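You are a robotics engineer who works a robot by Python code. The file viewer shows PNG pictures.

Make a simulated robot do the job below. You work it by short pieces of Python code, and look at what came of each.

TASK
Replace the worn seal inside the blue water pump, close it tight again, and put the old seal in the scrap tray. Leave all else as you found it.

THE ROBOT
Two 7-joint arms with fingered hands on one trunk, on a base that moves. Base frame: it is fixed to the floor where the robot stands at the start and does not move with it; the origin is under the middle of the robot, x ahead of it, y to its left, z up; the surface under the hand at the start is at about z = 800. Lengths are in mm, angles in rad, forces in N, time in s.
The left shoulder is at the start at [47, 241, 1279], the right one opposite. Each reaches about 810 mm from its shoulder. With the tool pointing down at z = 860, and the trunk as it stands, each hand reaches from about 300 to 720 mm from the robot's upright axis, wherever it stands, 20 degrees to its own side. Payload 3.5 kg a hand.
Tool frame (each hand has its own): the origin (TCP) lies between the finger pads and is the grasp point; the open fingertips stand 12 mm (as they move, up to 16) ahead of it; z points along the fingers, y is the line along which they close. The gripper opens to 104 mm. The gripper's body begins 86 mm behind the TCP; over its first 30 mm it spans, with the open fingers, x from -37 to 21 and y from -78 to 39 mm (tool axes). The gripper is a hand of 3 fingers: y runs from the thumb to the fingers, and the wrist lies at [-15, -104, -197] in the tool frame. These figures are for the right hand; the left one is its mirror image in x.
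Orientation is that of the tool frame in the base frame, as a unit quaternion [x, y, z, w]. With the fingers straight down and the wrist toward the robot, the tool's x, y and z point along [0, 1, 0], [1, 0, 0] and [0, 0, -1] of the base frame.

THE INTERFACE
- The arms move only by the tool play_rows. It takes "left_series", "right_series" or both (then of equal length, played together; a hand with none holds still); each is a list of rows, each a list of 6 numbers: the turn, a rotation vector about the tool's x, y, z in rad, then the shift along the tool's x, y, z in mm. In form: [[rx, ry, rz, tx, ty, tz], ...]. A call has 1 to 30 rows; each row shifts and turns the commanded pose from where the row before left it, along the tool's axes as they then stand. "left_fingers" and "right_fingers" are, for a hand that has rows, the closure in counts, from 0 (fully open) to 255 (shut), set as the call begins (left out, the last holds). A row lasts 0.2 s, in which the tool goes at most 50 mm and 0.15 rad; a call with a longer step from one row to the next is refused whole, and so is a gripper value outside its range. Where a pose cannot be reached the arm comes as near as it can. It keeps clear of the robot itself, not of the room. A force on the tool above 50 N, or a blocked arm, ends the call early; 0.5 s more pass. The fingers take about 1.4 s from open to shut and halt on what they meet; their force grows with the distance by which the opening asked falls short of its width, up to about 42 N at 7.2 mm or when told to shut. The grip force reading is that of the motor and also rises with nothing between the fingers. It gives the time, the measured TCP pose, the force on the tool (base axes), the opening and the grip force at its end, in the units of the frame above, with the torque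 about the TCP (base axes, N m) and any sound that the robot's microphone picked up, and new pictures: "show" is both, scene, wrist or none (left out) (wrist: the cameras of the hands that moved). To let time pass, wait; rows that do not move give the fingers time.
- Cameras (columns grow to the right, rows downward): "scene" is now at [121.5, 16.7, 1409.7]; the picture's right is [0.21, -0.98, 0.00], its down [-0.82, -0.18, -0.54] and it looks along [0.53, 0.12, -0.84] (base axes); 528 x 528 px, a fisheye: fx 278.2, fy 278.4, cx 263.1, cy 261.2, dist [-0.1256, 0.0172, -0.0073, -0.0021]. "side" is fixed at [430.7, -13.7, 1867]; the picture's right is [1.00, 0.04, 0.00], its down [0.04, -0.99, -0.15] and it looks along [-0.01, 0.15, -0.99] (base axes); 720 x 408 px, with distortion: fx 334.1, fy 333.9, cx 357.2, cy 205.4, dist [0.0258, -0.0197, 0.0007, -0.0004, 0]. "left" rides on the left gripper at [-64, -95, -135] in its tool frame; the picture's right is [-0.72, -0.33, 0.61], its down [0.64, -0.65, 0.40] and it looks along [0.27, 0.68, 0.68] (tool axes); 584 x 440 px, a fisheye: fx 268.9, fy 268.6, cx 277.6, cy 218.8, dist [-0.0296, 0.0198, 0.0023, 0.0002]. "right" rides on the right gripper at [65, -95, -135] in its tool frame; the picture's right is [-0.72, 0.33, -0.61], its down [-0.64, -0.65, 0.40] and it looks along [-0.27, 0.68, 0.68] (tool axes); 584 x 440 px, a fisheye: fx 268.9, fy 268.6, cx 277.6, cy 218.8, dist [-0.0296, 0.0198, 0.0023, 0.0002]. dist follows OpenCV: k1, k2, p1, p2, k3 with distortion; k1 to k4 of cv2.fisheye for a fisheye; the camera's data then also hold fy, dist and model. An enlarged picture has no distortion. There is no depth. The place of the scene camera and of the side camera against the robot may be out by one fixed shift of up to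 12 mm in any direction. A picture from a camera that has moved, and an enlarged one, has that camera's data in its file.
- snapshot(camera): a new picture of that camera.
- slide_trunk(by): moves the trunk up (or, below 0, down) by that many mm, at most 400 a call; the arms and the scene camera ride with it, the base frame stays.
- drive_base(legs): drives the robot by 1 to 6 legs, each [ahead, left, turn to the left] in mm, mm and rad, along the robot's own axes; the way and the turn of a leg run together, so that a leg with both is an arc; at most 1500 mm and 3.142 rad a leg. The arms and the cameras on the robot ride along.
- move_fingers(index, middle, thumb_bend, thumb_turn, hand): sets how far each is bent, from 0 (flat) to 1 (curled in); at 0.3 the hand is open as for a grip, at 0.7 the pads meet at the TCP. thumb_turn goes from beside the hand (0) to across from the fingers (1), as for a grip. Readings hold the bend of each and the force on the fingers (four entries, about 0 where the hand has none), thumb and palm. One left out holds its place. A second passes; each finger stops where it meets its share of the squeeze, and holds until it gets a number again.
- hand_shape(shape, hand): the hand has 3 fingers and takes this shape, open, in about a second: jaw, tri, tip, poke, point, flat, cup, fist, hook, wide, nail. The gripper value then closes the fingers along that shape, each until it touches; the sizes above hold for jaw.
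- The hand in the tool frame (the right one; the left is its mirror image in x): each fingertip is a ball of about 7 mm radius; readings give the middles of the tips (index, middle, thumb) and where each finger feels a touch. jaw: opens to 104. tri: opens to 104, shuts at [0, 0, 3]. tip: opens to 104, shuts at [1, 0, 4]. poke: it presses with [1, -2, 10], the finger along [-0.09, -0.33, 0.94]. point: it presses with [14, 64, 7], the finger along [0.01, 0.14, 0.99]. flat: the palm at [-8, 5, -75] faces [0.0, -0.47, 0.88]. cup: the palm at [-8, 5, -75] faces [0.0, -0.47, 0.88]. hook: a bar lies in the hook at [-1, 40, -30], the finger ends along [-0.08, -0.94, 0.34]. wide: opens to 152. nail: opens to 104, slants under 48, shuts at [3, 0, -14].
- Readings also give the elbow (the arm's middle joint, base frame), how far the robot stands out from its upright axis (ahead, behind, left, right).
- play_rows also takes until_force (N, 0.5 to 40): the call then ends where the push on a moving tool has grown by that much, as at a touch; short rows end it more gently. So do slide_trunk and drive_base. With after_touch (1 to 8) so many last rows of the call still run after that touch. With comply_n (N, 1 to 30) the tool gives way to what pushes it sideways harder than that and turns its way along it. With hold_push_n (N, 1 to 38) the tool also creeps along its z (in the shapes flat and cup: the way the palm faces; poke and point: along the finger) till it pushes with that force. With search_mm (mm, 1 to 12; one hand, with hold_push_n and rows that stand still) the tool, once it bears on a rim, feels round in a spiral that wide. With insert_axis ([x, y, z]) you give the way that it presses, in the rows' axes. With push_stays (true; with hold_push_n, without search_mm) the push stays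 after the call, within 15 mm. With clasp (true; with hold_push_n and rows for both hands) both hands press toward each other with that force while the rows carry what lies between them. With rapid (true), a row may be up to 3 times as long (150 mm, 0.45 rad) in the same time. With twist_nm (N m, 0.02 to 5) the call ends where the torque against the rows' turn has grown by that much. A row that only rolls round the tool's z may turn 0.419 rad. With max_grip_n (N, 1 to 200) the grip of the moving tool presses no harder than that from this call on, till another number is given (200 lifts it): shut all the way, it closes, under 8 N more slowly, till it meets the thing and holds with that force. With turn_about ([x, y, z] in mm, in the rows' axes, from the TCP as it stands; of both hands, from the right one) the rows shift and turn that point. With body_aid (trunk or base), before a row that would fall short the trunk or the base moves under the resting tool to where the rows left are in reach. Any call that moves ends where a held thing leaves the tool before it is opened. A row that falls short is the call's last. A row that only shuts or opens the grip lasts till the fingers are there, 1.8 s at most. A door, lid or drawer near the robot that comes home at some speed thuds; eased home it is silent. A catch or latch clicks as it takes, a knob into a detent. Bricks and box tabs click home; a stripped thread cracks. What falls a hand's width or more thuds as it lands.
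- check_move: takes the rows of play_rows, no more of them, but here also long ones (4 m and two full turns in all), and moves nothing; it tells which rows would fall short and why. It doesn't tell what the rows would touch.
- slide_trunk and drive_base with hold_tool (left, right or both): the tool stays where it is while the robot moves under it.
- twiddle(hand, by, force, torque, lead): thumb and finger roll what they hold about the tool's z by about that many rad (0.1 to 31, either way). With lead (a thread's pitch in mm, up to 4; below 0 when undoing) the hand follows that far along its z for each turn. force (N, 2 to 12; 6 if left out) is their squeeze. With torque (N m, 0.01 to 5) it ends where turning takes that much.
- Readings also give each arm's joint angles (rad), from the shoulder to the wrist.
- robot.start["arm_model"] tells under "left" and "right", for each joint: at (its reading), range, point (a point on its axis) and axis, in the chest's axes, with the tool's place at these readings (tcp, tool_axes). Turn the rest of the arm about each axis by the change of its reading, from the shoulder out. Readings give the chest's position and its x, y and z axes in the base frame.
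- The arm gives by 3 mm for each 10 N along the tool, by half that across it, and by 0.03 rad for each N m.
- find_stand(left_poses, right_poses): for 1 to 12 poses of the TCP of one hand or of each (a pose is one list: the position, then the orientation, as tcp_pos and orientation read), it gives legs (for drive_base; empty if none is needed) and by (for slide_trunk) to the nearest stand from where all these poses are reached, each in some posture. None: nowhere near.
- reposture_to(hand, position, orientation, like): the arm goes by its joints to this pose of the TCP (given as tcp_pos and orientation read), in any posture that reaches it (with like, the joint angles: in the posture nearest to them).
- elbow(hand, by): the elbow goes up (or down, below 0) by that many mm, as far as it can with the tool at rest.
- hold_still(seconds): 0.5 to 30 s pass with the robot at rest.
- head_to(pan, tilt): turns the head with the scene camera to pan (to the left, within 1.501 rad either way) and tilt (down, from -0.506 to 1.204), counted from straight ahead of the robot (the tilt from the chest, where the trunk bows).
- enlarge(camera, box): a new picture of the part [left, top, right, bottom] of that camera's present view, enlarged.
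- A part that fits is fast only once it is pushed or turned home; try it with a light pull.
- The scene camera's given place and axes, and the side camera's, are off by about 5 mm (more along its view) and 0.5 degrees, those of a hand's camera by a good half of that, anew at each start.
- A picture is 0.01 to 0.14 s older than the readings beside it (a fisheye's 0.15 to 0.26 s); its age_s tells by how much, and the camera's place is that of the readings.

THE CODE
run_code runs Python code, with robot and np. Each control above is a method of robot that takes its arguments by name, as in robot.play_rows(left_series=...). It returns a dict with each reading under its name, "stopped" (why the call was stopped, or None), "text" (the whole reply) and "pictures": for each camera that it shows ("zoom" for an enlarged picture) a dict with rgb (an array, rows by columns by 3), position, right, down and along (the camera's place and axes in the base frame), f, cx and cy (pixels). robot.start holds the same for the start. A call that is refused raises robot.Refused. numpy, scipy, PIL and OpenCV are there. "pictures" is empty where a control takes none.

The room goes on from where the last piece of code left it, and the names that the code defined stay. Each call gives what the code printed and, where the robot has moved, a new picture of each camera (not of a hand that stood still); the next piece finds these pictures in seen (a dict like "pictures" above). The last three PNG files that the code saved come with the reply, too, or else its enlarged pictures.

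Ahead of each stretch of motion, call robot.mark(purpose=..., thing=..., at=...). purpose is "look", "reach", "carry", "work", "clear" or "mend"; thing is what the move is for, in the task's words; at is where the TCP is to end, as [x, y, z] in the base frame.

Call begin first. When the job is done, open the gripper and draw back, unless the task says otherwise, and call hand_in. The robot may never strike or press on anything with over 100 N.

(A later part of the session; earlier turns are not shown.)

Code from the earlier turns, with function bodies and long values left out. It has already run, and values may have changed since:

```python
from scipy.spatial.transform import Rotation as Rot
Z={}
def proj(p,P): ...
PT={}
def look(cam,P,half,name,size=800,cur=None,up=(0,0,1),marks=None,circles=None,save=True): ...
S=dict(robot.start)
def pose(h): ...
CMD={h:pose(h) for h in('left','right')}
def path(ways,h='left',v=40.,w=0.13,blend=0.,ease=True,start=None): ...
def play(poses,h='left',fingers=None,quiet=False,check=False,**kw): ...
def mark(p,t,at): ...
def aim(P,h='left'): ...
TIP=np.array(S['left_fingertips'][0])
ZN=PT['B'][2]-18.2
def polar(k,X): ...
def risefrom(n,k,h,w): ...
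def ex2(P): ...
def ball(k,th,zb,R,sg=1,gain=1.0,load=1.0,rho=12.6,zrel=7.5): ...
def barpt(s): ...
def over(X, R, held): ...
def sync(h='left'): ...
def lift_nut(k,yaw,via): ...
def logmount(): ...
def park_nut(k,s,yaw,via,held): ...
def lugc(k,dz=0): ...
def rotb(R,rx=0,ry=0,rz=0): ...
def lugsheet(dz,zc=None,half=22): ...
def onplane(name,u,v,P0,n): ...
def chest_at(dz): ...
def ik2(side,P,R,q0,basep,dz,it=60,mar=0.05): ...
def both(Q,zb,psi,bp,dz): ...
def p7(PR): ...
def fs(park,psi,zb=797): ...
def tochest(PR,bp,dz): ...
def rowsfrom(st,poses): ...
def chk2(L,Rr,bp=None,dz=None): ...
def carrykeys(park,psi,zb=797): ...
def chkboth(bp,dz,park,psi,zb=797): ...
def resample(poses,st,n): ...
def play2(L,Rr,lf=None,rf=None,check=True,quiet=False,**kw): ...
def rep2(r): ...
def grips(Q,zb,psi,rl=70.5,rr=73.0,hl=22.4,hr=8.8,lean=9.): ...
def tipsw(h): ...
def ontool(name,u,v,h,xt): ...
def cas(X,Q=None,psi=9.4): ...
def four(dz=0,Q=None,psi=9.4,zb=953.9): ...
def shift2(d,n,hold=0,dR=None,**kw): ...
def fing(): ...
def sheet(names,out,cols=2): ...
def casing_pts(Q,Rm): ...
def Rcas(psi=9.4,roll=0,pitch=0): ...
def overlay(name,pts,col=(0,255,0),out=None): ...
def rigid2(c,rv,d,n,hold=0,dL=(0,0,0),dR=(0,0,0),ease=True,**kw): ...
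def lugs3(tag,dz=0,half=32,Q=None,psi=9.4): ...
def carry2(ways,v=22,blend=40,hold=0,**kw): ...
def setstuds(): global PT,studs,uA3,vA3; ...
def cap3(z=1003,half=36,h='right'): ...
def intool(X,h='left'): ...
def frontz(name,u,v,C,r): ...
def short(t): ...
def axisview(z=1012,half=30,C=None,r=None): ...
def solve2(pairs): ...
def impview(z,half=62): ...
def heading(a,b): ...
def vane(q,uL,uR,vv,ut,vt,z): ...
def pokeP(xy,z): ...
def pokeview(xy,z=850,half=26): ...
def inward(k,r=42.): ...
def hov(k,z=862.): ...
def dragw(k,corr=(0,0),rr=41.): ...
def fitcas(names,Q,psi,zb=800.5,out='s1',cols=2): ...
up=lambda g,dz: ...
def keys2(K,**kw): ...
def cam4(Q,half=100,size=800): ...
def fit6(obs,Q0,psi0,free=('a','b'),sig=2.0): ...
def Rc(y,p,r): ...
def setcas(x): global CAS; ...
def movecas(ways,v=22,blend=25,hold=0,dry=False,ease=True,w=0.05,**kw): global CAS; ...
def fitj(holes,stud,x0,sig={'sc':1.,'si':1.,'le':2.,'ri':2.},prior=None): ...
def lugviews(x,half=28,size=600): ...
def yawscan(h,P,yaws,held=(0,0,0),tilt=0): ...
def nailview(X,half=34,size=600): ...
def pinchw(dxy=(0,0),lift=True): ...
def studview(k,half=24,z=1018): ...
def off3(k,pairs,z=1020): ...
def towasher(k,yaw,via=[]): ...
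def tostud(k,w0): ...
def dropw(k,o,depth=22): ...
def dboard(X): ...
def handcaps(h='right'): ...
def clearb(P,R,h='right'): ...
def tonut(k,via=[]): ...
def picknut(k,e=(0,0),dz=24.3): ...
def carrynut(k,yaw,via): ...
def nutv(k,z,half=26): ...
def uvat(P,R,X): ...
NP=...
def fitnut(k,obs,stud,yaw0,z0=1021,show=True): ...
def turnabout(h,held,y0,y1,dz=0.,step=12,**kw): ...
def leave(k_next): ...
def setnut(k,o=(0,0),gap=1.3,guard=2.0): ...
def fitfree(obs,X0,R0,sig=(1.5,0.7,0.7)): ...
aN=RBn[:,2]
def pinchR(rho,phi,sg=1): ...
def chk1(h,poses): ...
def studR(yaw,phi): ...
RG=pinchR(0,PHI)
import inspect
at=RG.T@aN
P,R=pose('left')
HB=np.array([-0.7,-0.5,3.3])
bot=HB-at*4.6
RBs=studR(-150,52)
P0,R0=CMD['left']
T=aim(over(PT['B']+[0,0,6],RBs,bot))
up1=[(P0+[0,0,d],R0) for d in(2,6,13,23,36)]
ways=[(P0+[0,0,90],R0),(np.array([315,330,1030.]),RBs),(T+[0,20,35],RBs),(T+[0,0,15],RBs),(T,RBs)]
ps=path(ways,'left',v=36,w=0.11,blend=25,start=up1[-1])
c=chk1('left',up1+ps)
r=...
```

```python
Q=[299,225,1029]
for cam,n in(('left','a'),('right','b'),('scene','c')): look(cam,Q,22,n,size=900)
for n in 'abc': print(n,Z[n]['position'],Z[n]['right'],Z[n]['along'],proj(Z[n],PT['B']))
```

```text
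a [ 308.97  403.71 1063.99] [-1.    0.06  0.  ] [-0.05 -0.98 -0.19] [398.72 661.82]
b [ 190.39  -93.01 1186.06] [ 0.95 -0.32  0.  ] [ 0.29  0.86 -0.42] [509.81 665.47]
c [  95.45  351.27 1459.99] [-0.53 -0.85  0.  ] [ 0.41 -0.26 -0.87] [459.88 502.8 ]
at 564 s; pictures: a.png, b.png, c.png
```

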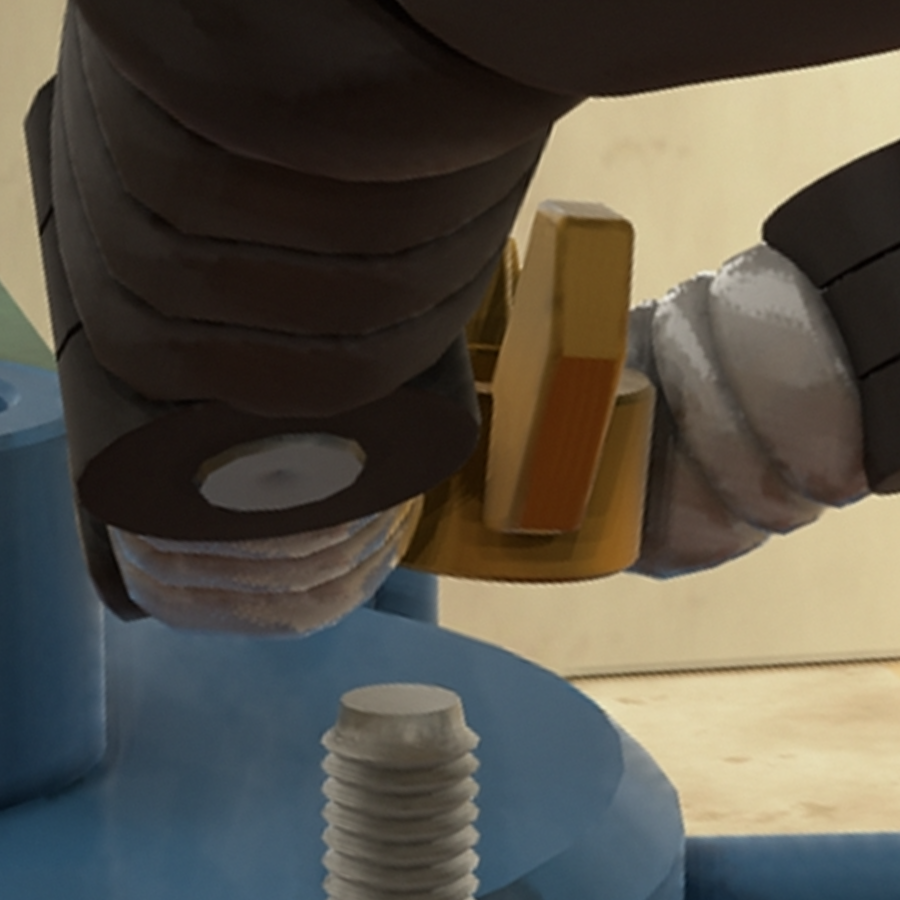

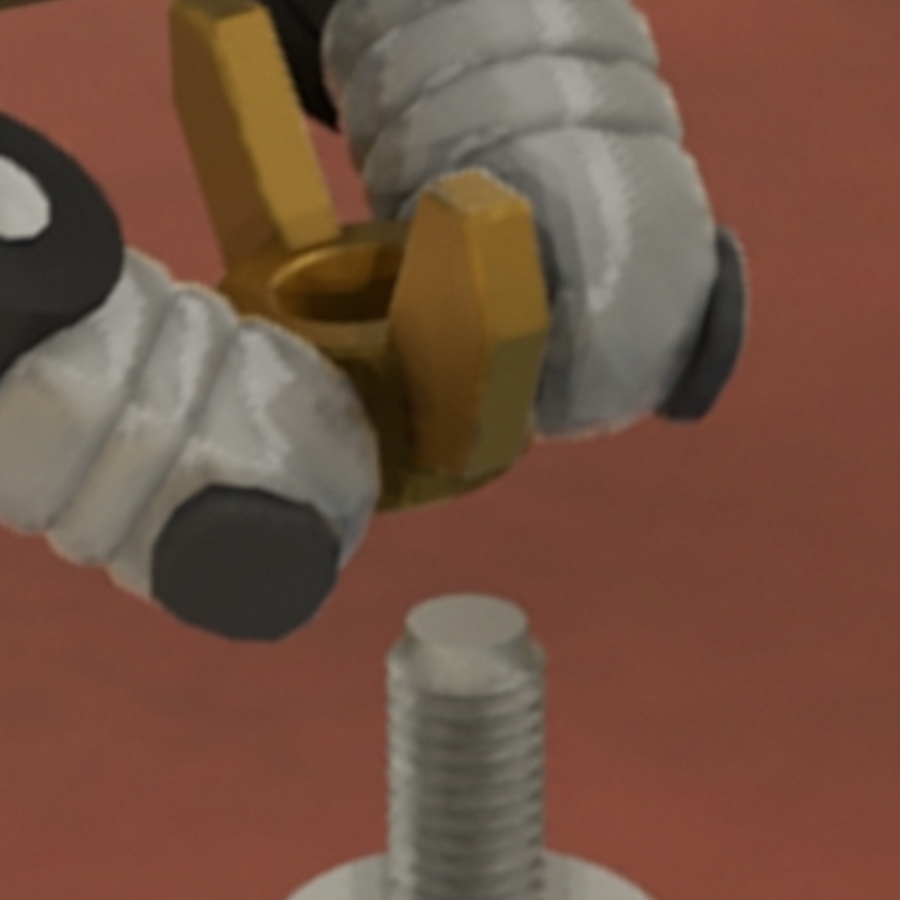

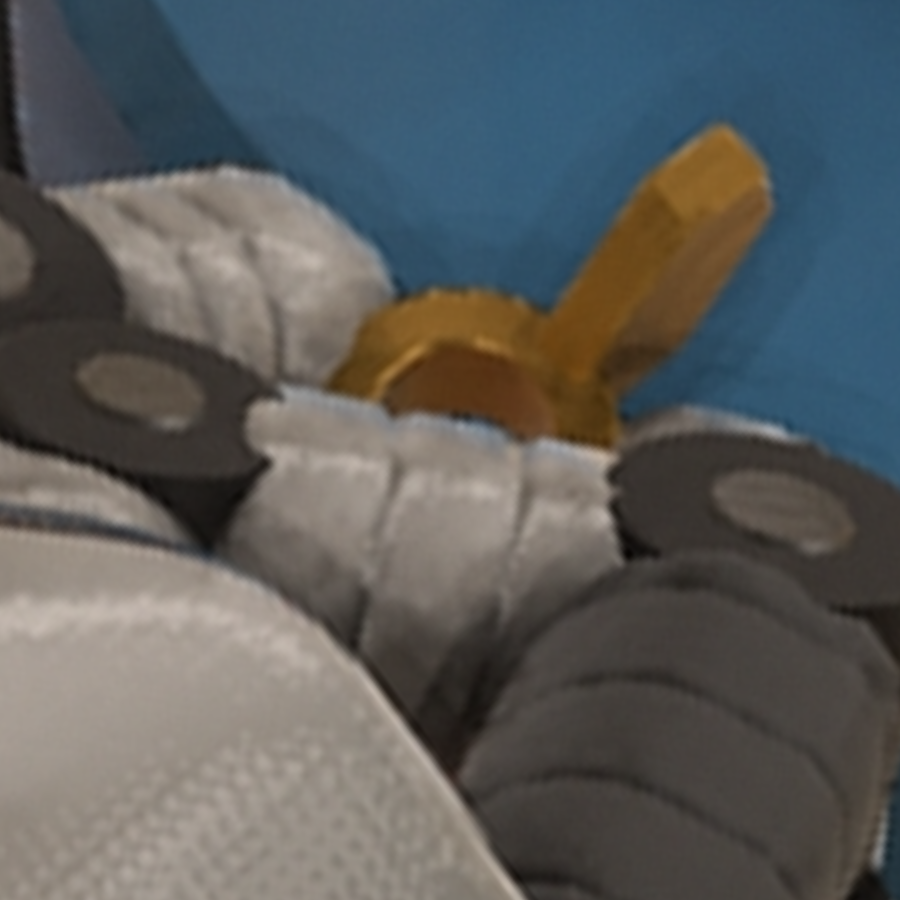

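```python
obs={'a':{'fit':(573,205),'fot':(597,220),'fo':(590,360),'fb':(550,528),'bot':(493,552)},
     'b':{'it':(455,180),'ot':(492,203),'o':(518,335),'b':(497,465),'hub':(362,282),'fit':(235,10),'froot':(312,238)},
     'c':{'it':(682,200),'ot':(745,152),'hub':(470,420)}}
stud={'a':np.array([402,698]),'b':np.array([467,622]),'c':proj(Z['c'],PT['B'])}
Xn,Rn=fitnut('B',obs,stud,-90,1025)
```

```text
bottom - stud top [-3.66  2.26  7.95] axis [-0.1   0.02  0.99] tilt 6.0 wing -83.0 rms 0.87
at 564 s; pictures: a.png, b.png, c.png
```

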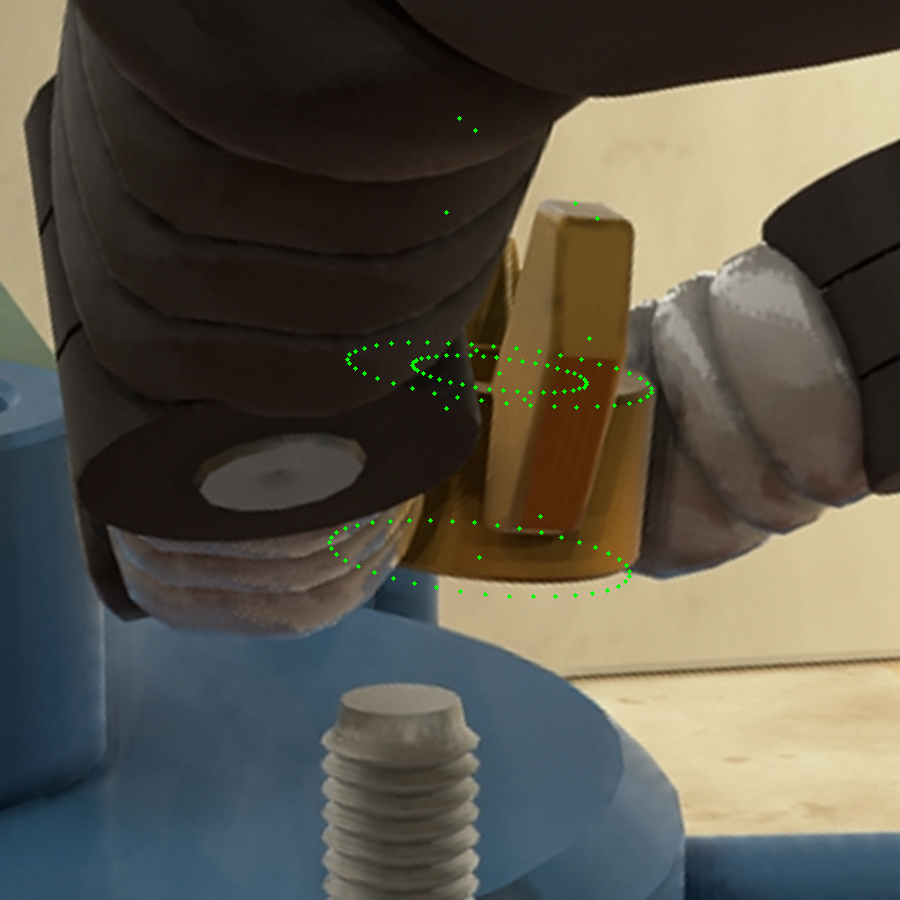

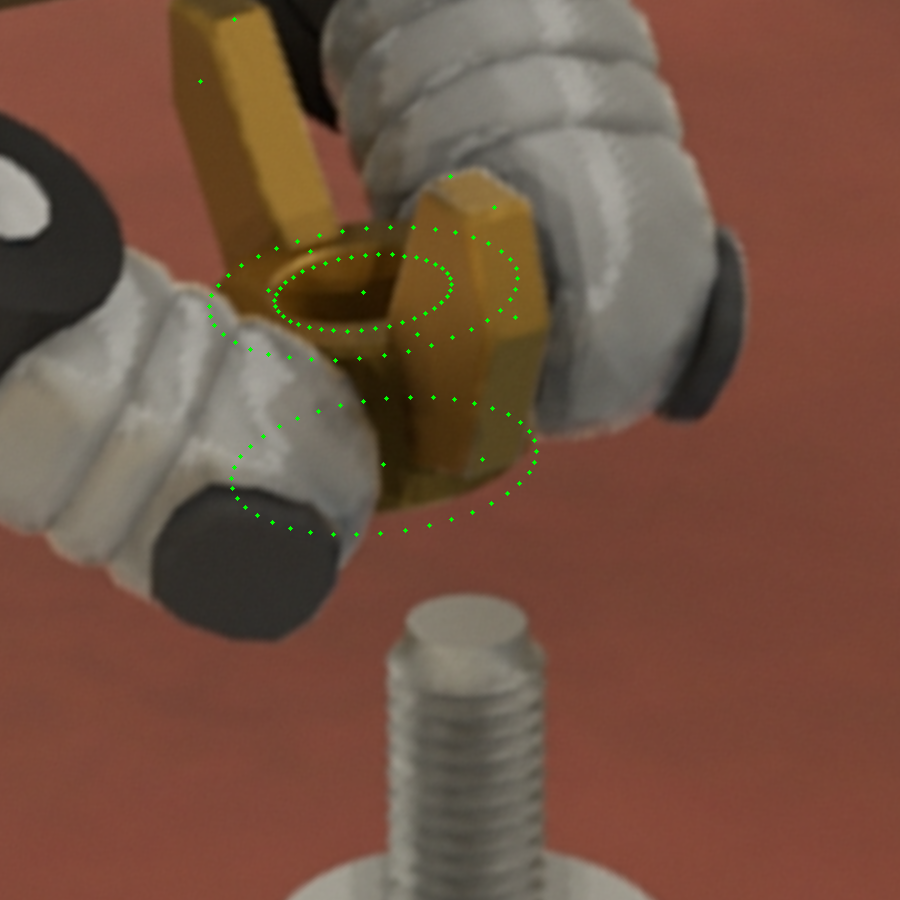

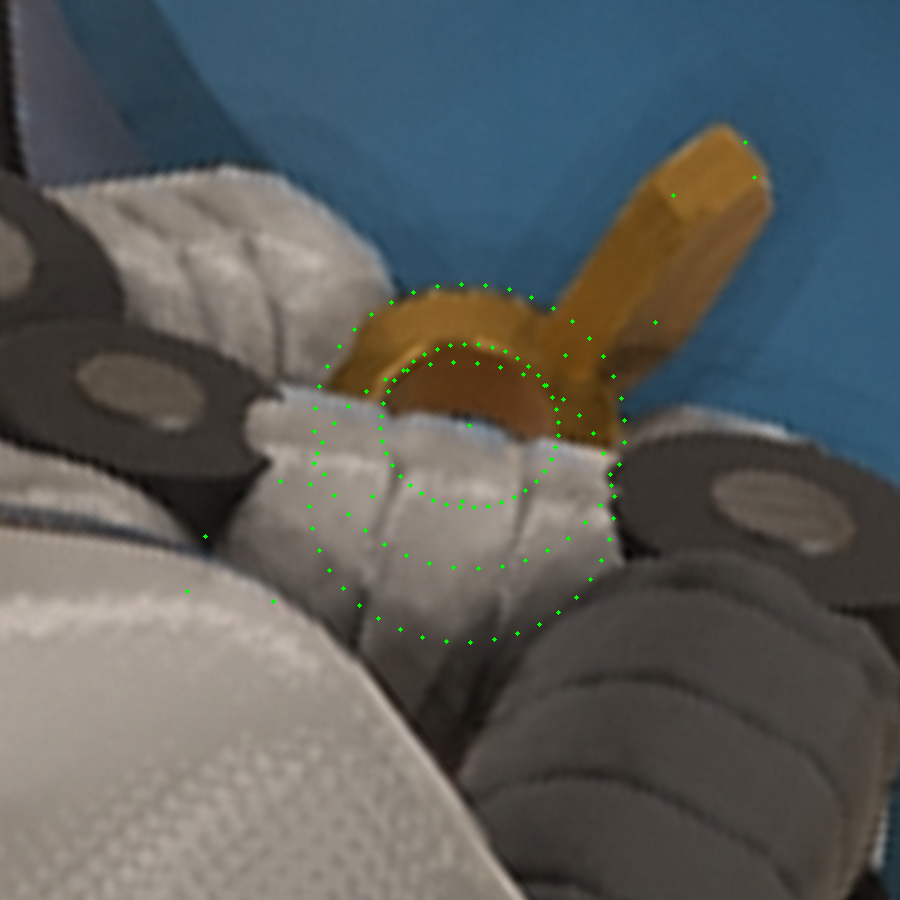

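```python
P0,R0=CMD['left']; Pm,Rm=pose('left')
ax=np.cross(Rn[:,2],[0,0,1.]); dR=Rot.from_rotvec(ax*0.95).as_matrix()
hb=Xn-Pm     # nut bottom from TCP
tgt=PT['B']+[0,0,2.6]
P1=P0+(tgt-Xn)+(hb-dR@hb); R1=dR@R0
print(P0,P1,Rm.T@hb)
mark('carry','wing nut',P1)
ps=[(P0+(P1-P0)*t,Rot.from_rotvec(ax*0.95*t).as_matrix()@R0) for t in(0.35,0.75,1,1,1)]
r=play(ps,'left',check=True)
Q=[301.4,222.9,1026]
for cam,n in(('left','a'),('right','b'),('scene','c')): look(cam,Q,22,n,size=900)
for n in 'abc': print(n,Z[n]['position'],Z[n]['right'],Z[n]['along'],proj(Z[n],PT['B']))
```

```text
[ 298.91  225.01 1031.48] [ 303.16  222.65 1026.15] [-4.39 -0.19  4.21]
t=565.2 stop=None P=[ 301.9  222.9 1027.7] yaw=-149.9 z=[ 33.32 -67.37 -65.97] F=[-0.5, -0.5, -0.4] T=[-0.02, 0.01, 0.03] gap=11.3 grip=5.8 ff=[4.9, 0.0, 0.0, 0.0, 4.9, 0.1]
    left joints allow a turn about the tool's z of: [2.094, -1.745]
    left_mean force [0.51, 0.09, -0.23]
    left_touch [[-1.1, 7.1, 4.1], None, [-1.2, -7.3, 2.7]]
a [ 317.11  399.68 1061.41] [-1.    0.09  0.  ] [-0.09 -0.98 -0.2 ] [448.99 612.48]
b [ 190.39  -93.01 1186.16] [ 0.94 -0.33  0.  ] [ 0.3   0.85 -0.43] [450.06 599.44]
c [  95.55  351.37 1459.99] [-0.53 -0.85  0.  ] [ 0.41 -0.26 -0.87] [449.5  529.69]
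at 565 s; pictures: scene, left, side, a.png, b.png, c.png
```

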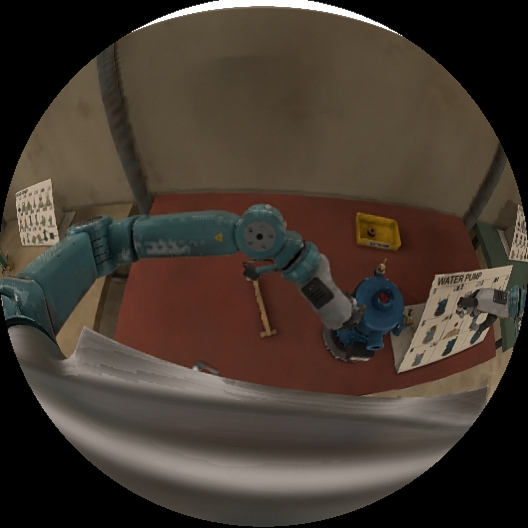

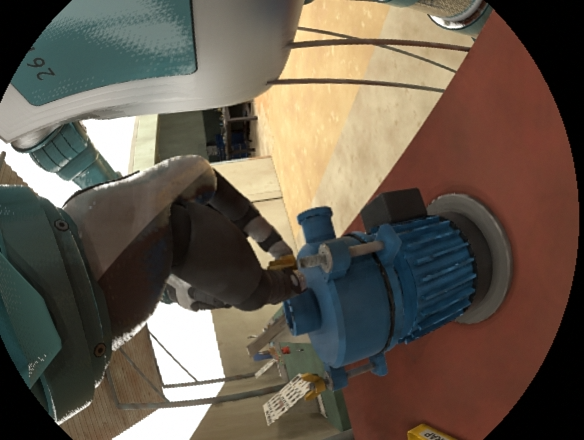

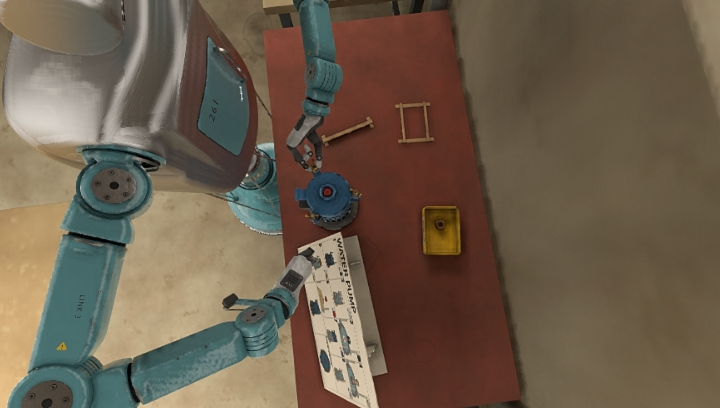

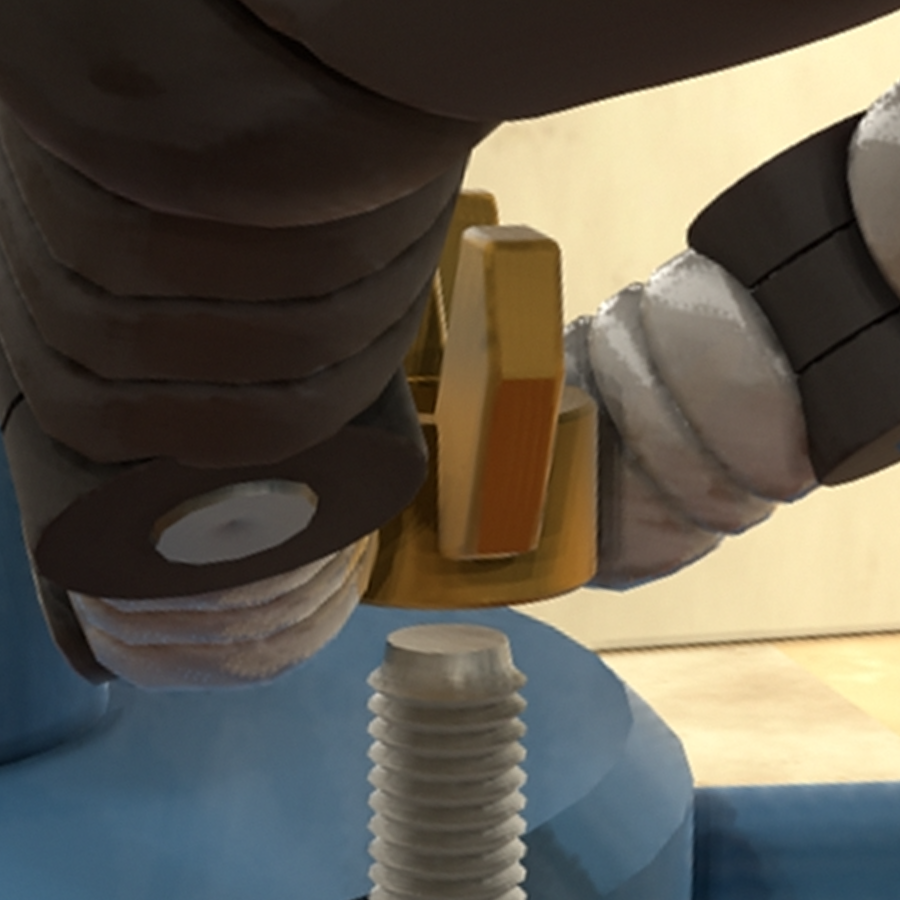

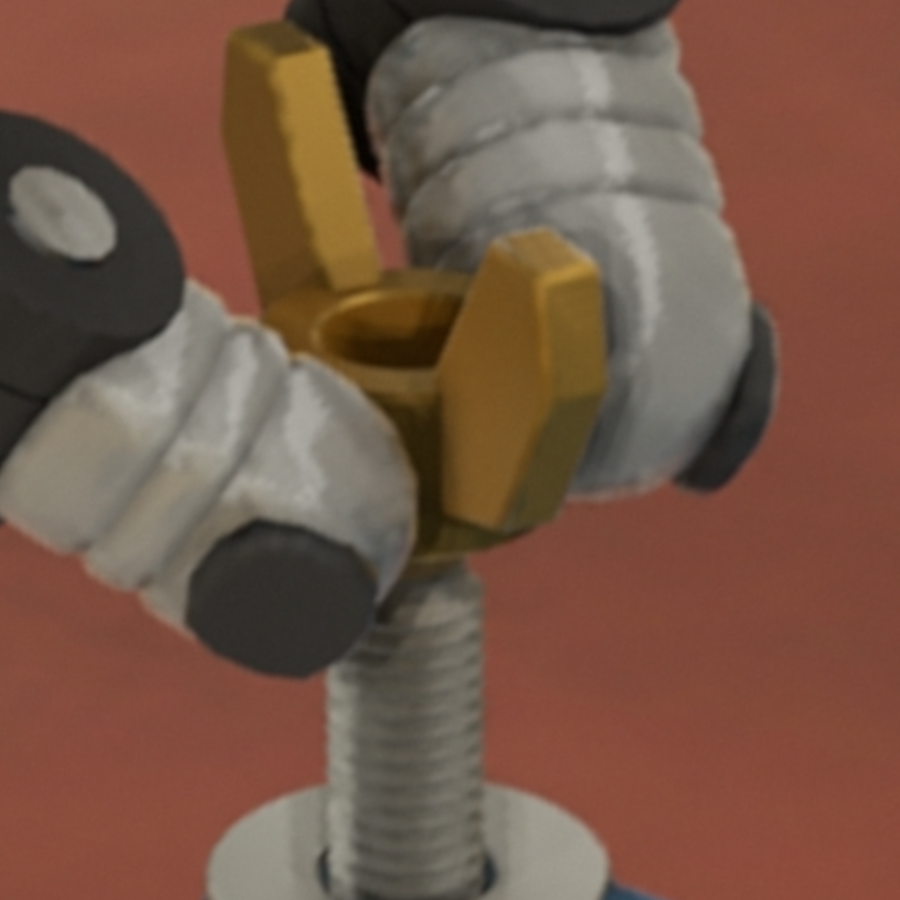

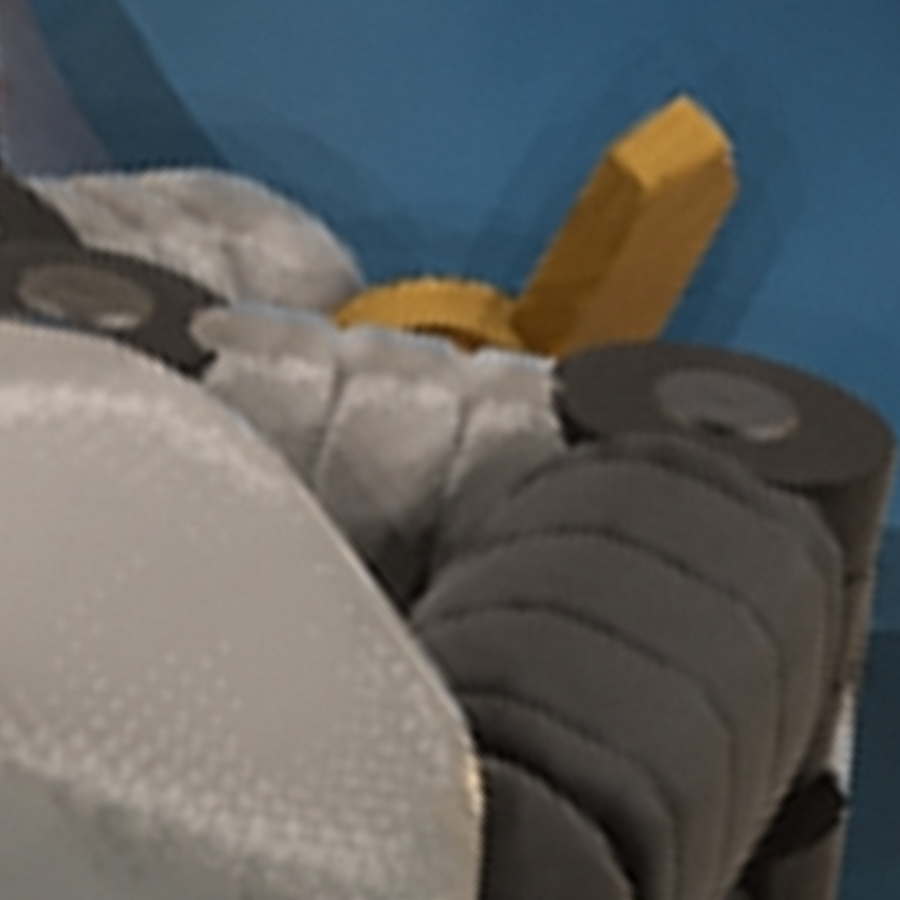

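```python
obs={'a':{'fit':(508,230),'fot':(527,243),'fo':(527,378),'fb':(507,550),'bot':(448,586),'it':(465,190)},
     'b':{'it':(530,238),'ot':(568,272),'o':(580,395),'b':(535,520),'hub':(404,330),'fit':(297,50),'fot':(255,30),'froot':(355,283)},
     'c':{'it':(630,167),'ot':(705,120),'hub':(430,408)}}
stud={'a':np.array([448,640]),'b':np.array([406,556]),'c':proj(Z['c'],PT['B'])}
Xn,Rn=fitnut('B',obs,stud,-90,1021)
```

```text
bottom - stud top [0.66 0.83 2.39] axis [-0.04 -0.02  1.  ] tilt 2.5 wing -83.0 rms 1.13
at 565 s; pictures: a.png, b.png, c.png
```

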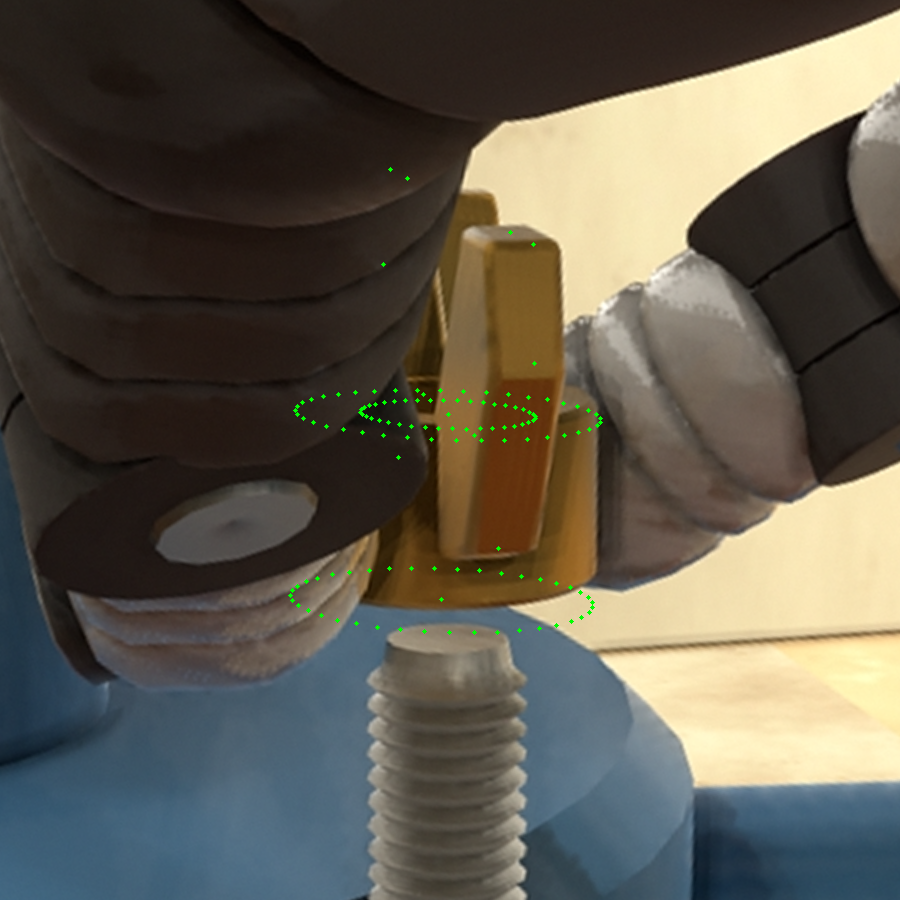

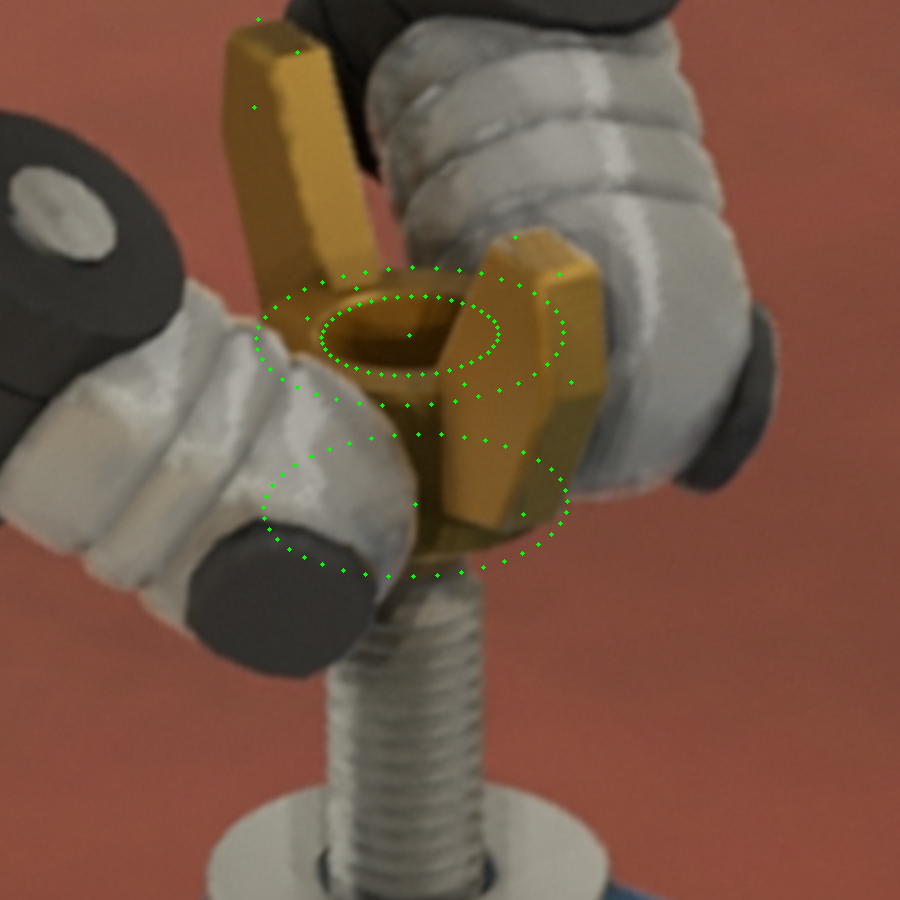

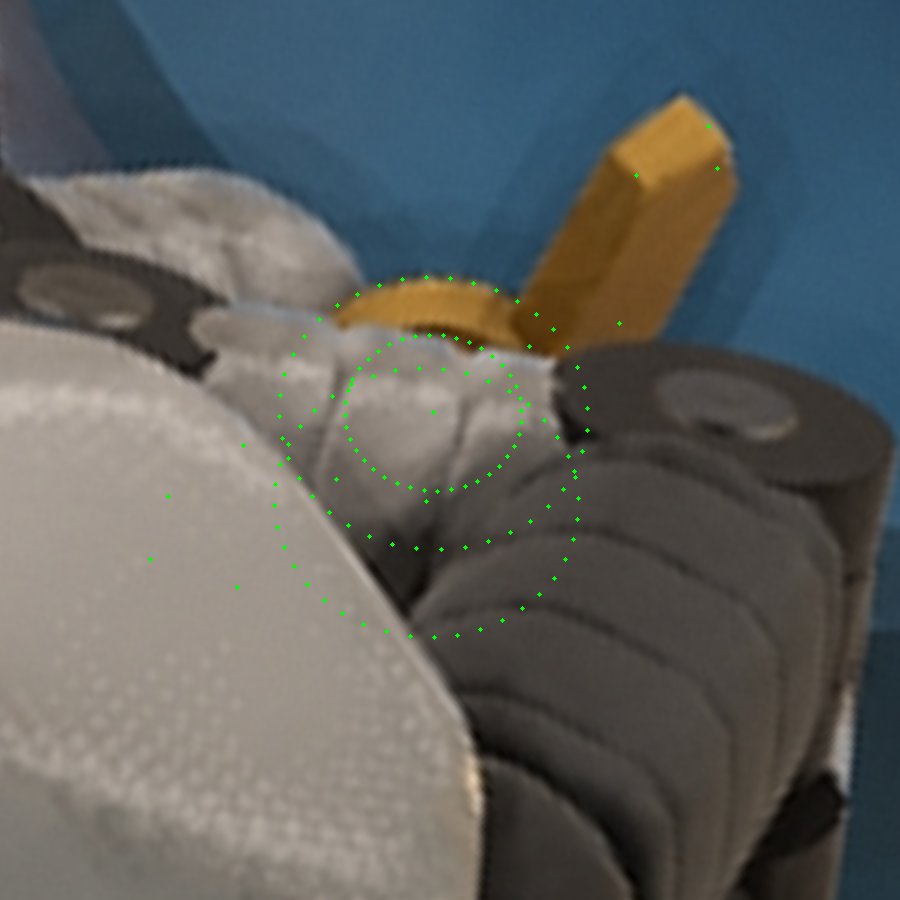

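```python
r=setnut('B',(0.1,0.6),gap=3.1)
nutv('B',1012)
```

```text
t=567.8 stop=stopped in row 9 (left hand): the force on the tool changed by as much as was asked; the commanded pose now lies on the row's line, as far along as the tool got P=[ 301.8  223.3 1010.9] yaw=-149.9 z=[ 33.45 -67.41 -65.85] F=[-0.7, 1.4, 0.0] T=[-0.02, 0.01, -0.01] gap=11.4 grip=5.4 ff=[5.3, 0.0, 0.0, 0.1, 5.4, 0.1]
    left joints allow a turn about the tool's z of: [2.094, -1.745] | stopped in row 9 (left hand): the force on the tool changed by as much as was asked; the commanded pose now lies on the row's line, as far along as the tool got
    left_touch [[-0.6, 7.3, 3.7], None, [-1.8, -7.8, 2.9]]
went down 16.800000000000068
at 568 s; pictures: scene, left, side, b.png, c.png, s1.png
```

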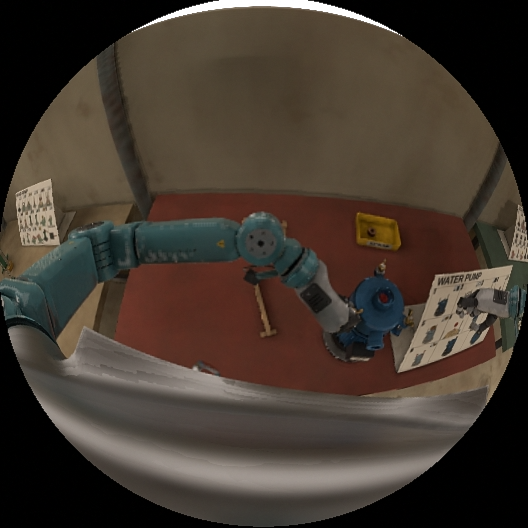

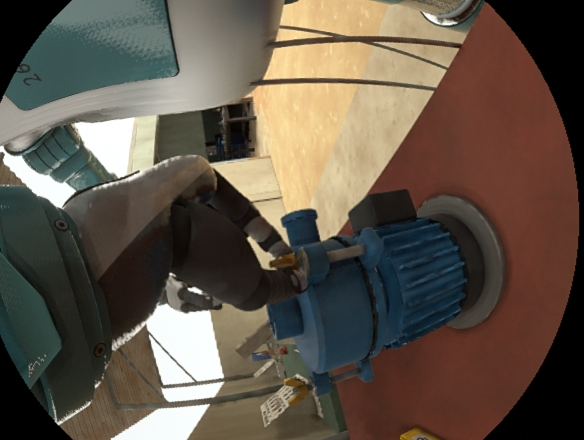

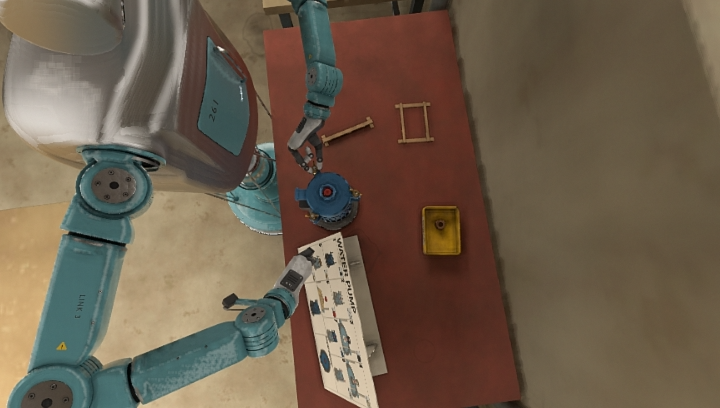

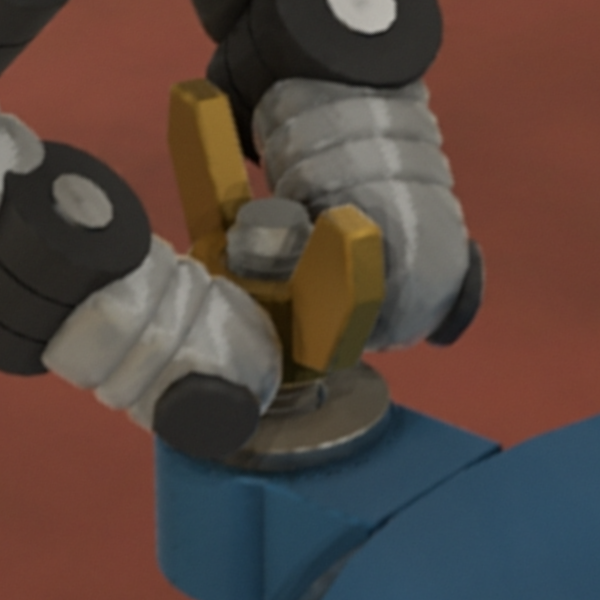

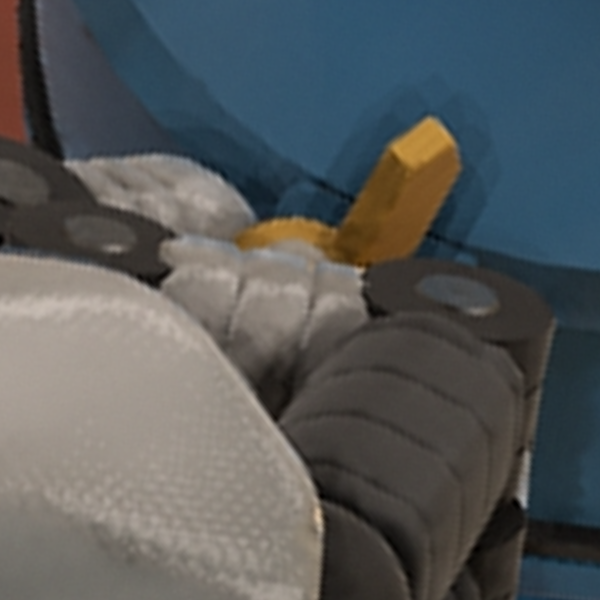

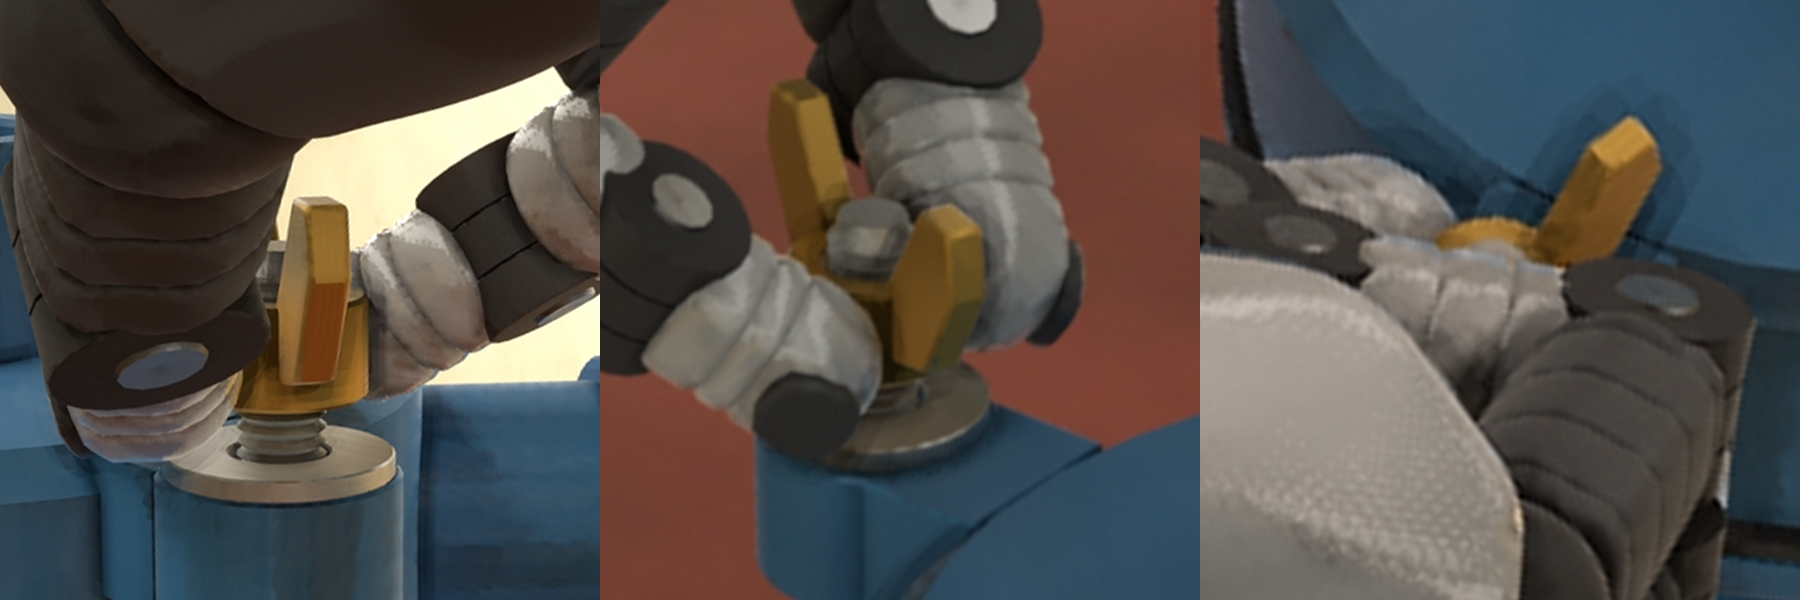

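```python
held=np.array([-1.3,-0.25,3.4])
P0,R0=CMD['left']; X=P0+R0@held
for d in(-25,-30,-35,-40,-45,-50):
    ps=[]
    for a in np.linspace(0,d,7)[1:]:
        R=Rc(a,0,0)@R0; ps.append((X-R@held,R))
    print(d,chk1('left',ps))
```

```text
-25 OK
-30 OK
-35 OK
-40 OK
-45 OK
-50 OK
at 568 s; pictures: scene, side
```

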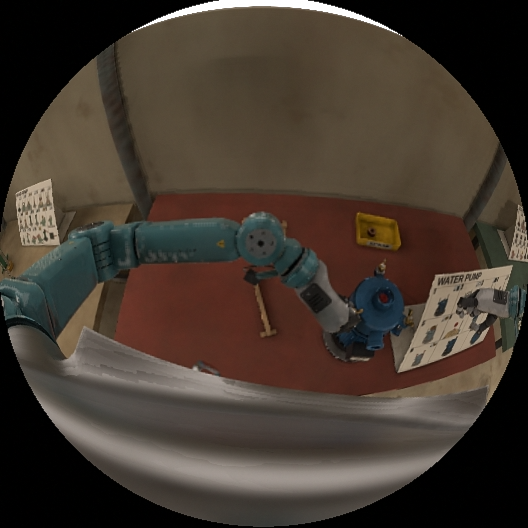

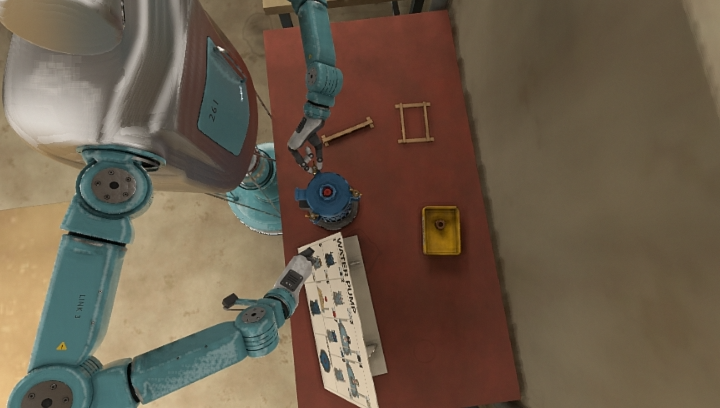

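```python
mark('work','wing nut',CMD['left'][0])
r=turnabout('left',held,0,-35,dz=-0.15,step=7)
print(ZN,TIP)
nutv('B',1012)
```

```text
t=569.2 stop=None P=[ 302.9  221.2 1011.1] yaw=175.2 z=[-11.46 -73.93 -66.35] F=[-1.3, -1.9, 0.7] T=[0.02, -0.01, 0.0] gap=10.2 grip=3.9 ff=[3.2, 0.0, 0.0, 0.0, 1.6, 0.0]
    left joints allow a turn about the tool's z of: [2.793, -4.887]
    left_touch [[-2.2, 6.8, 1.2], None, [-3.2, -5.9, 1.9]]
999.2373741999147 [-14.   62.8   0.4]
at 569 s; pictures: scene, left, side, b.png, c.png, s1.png
```

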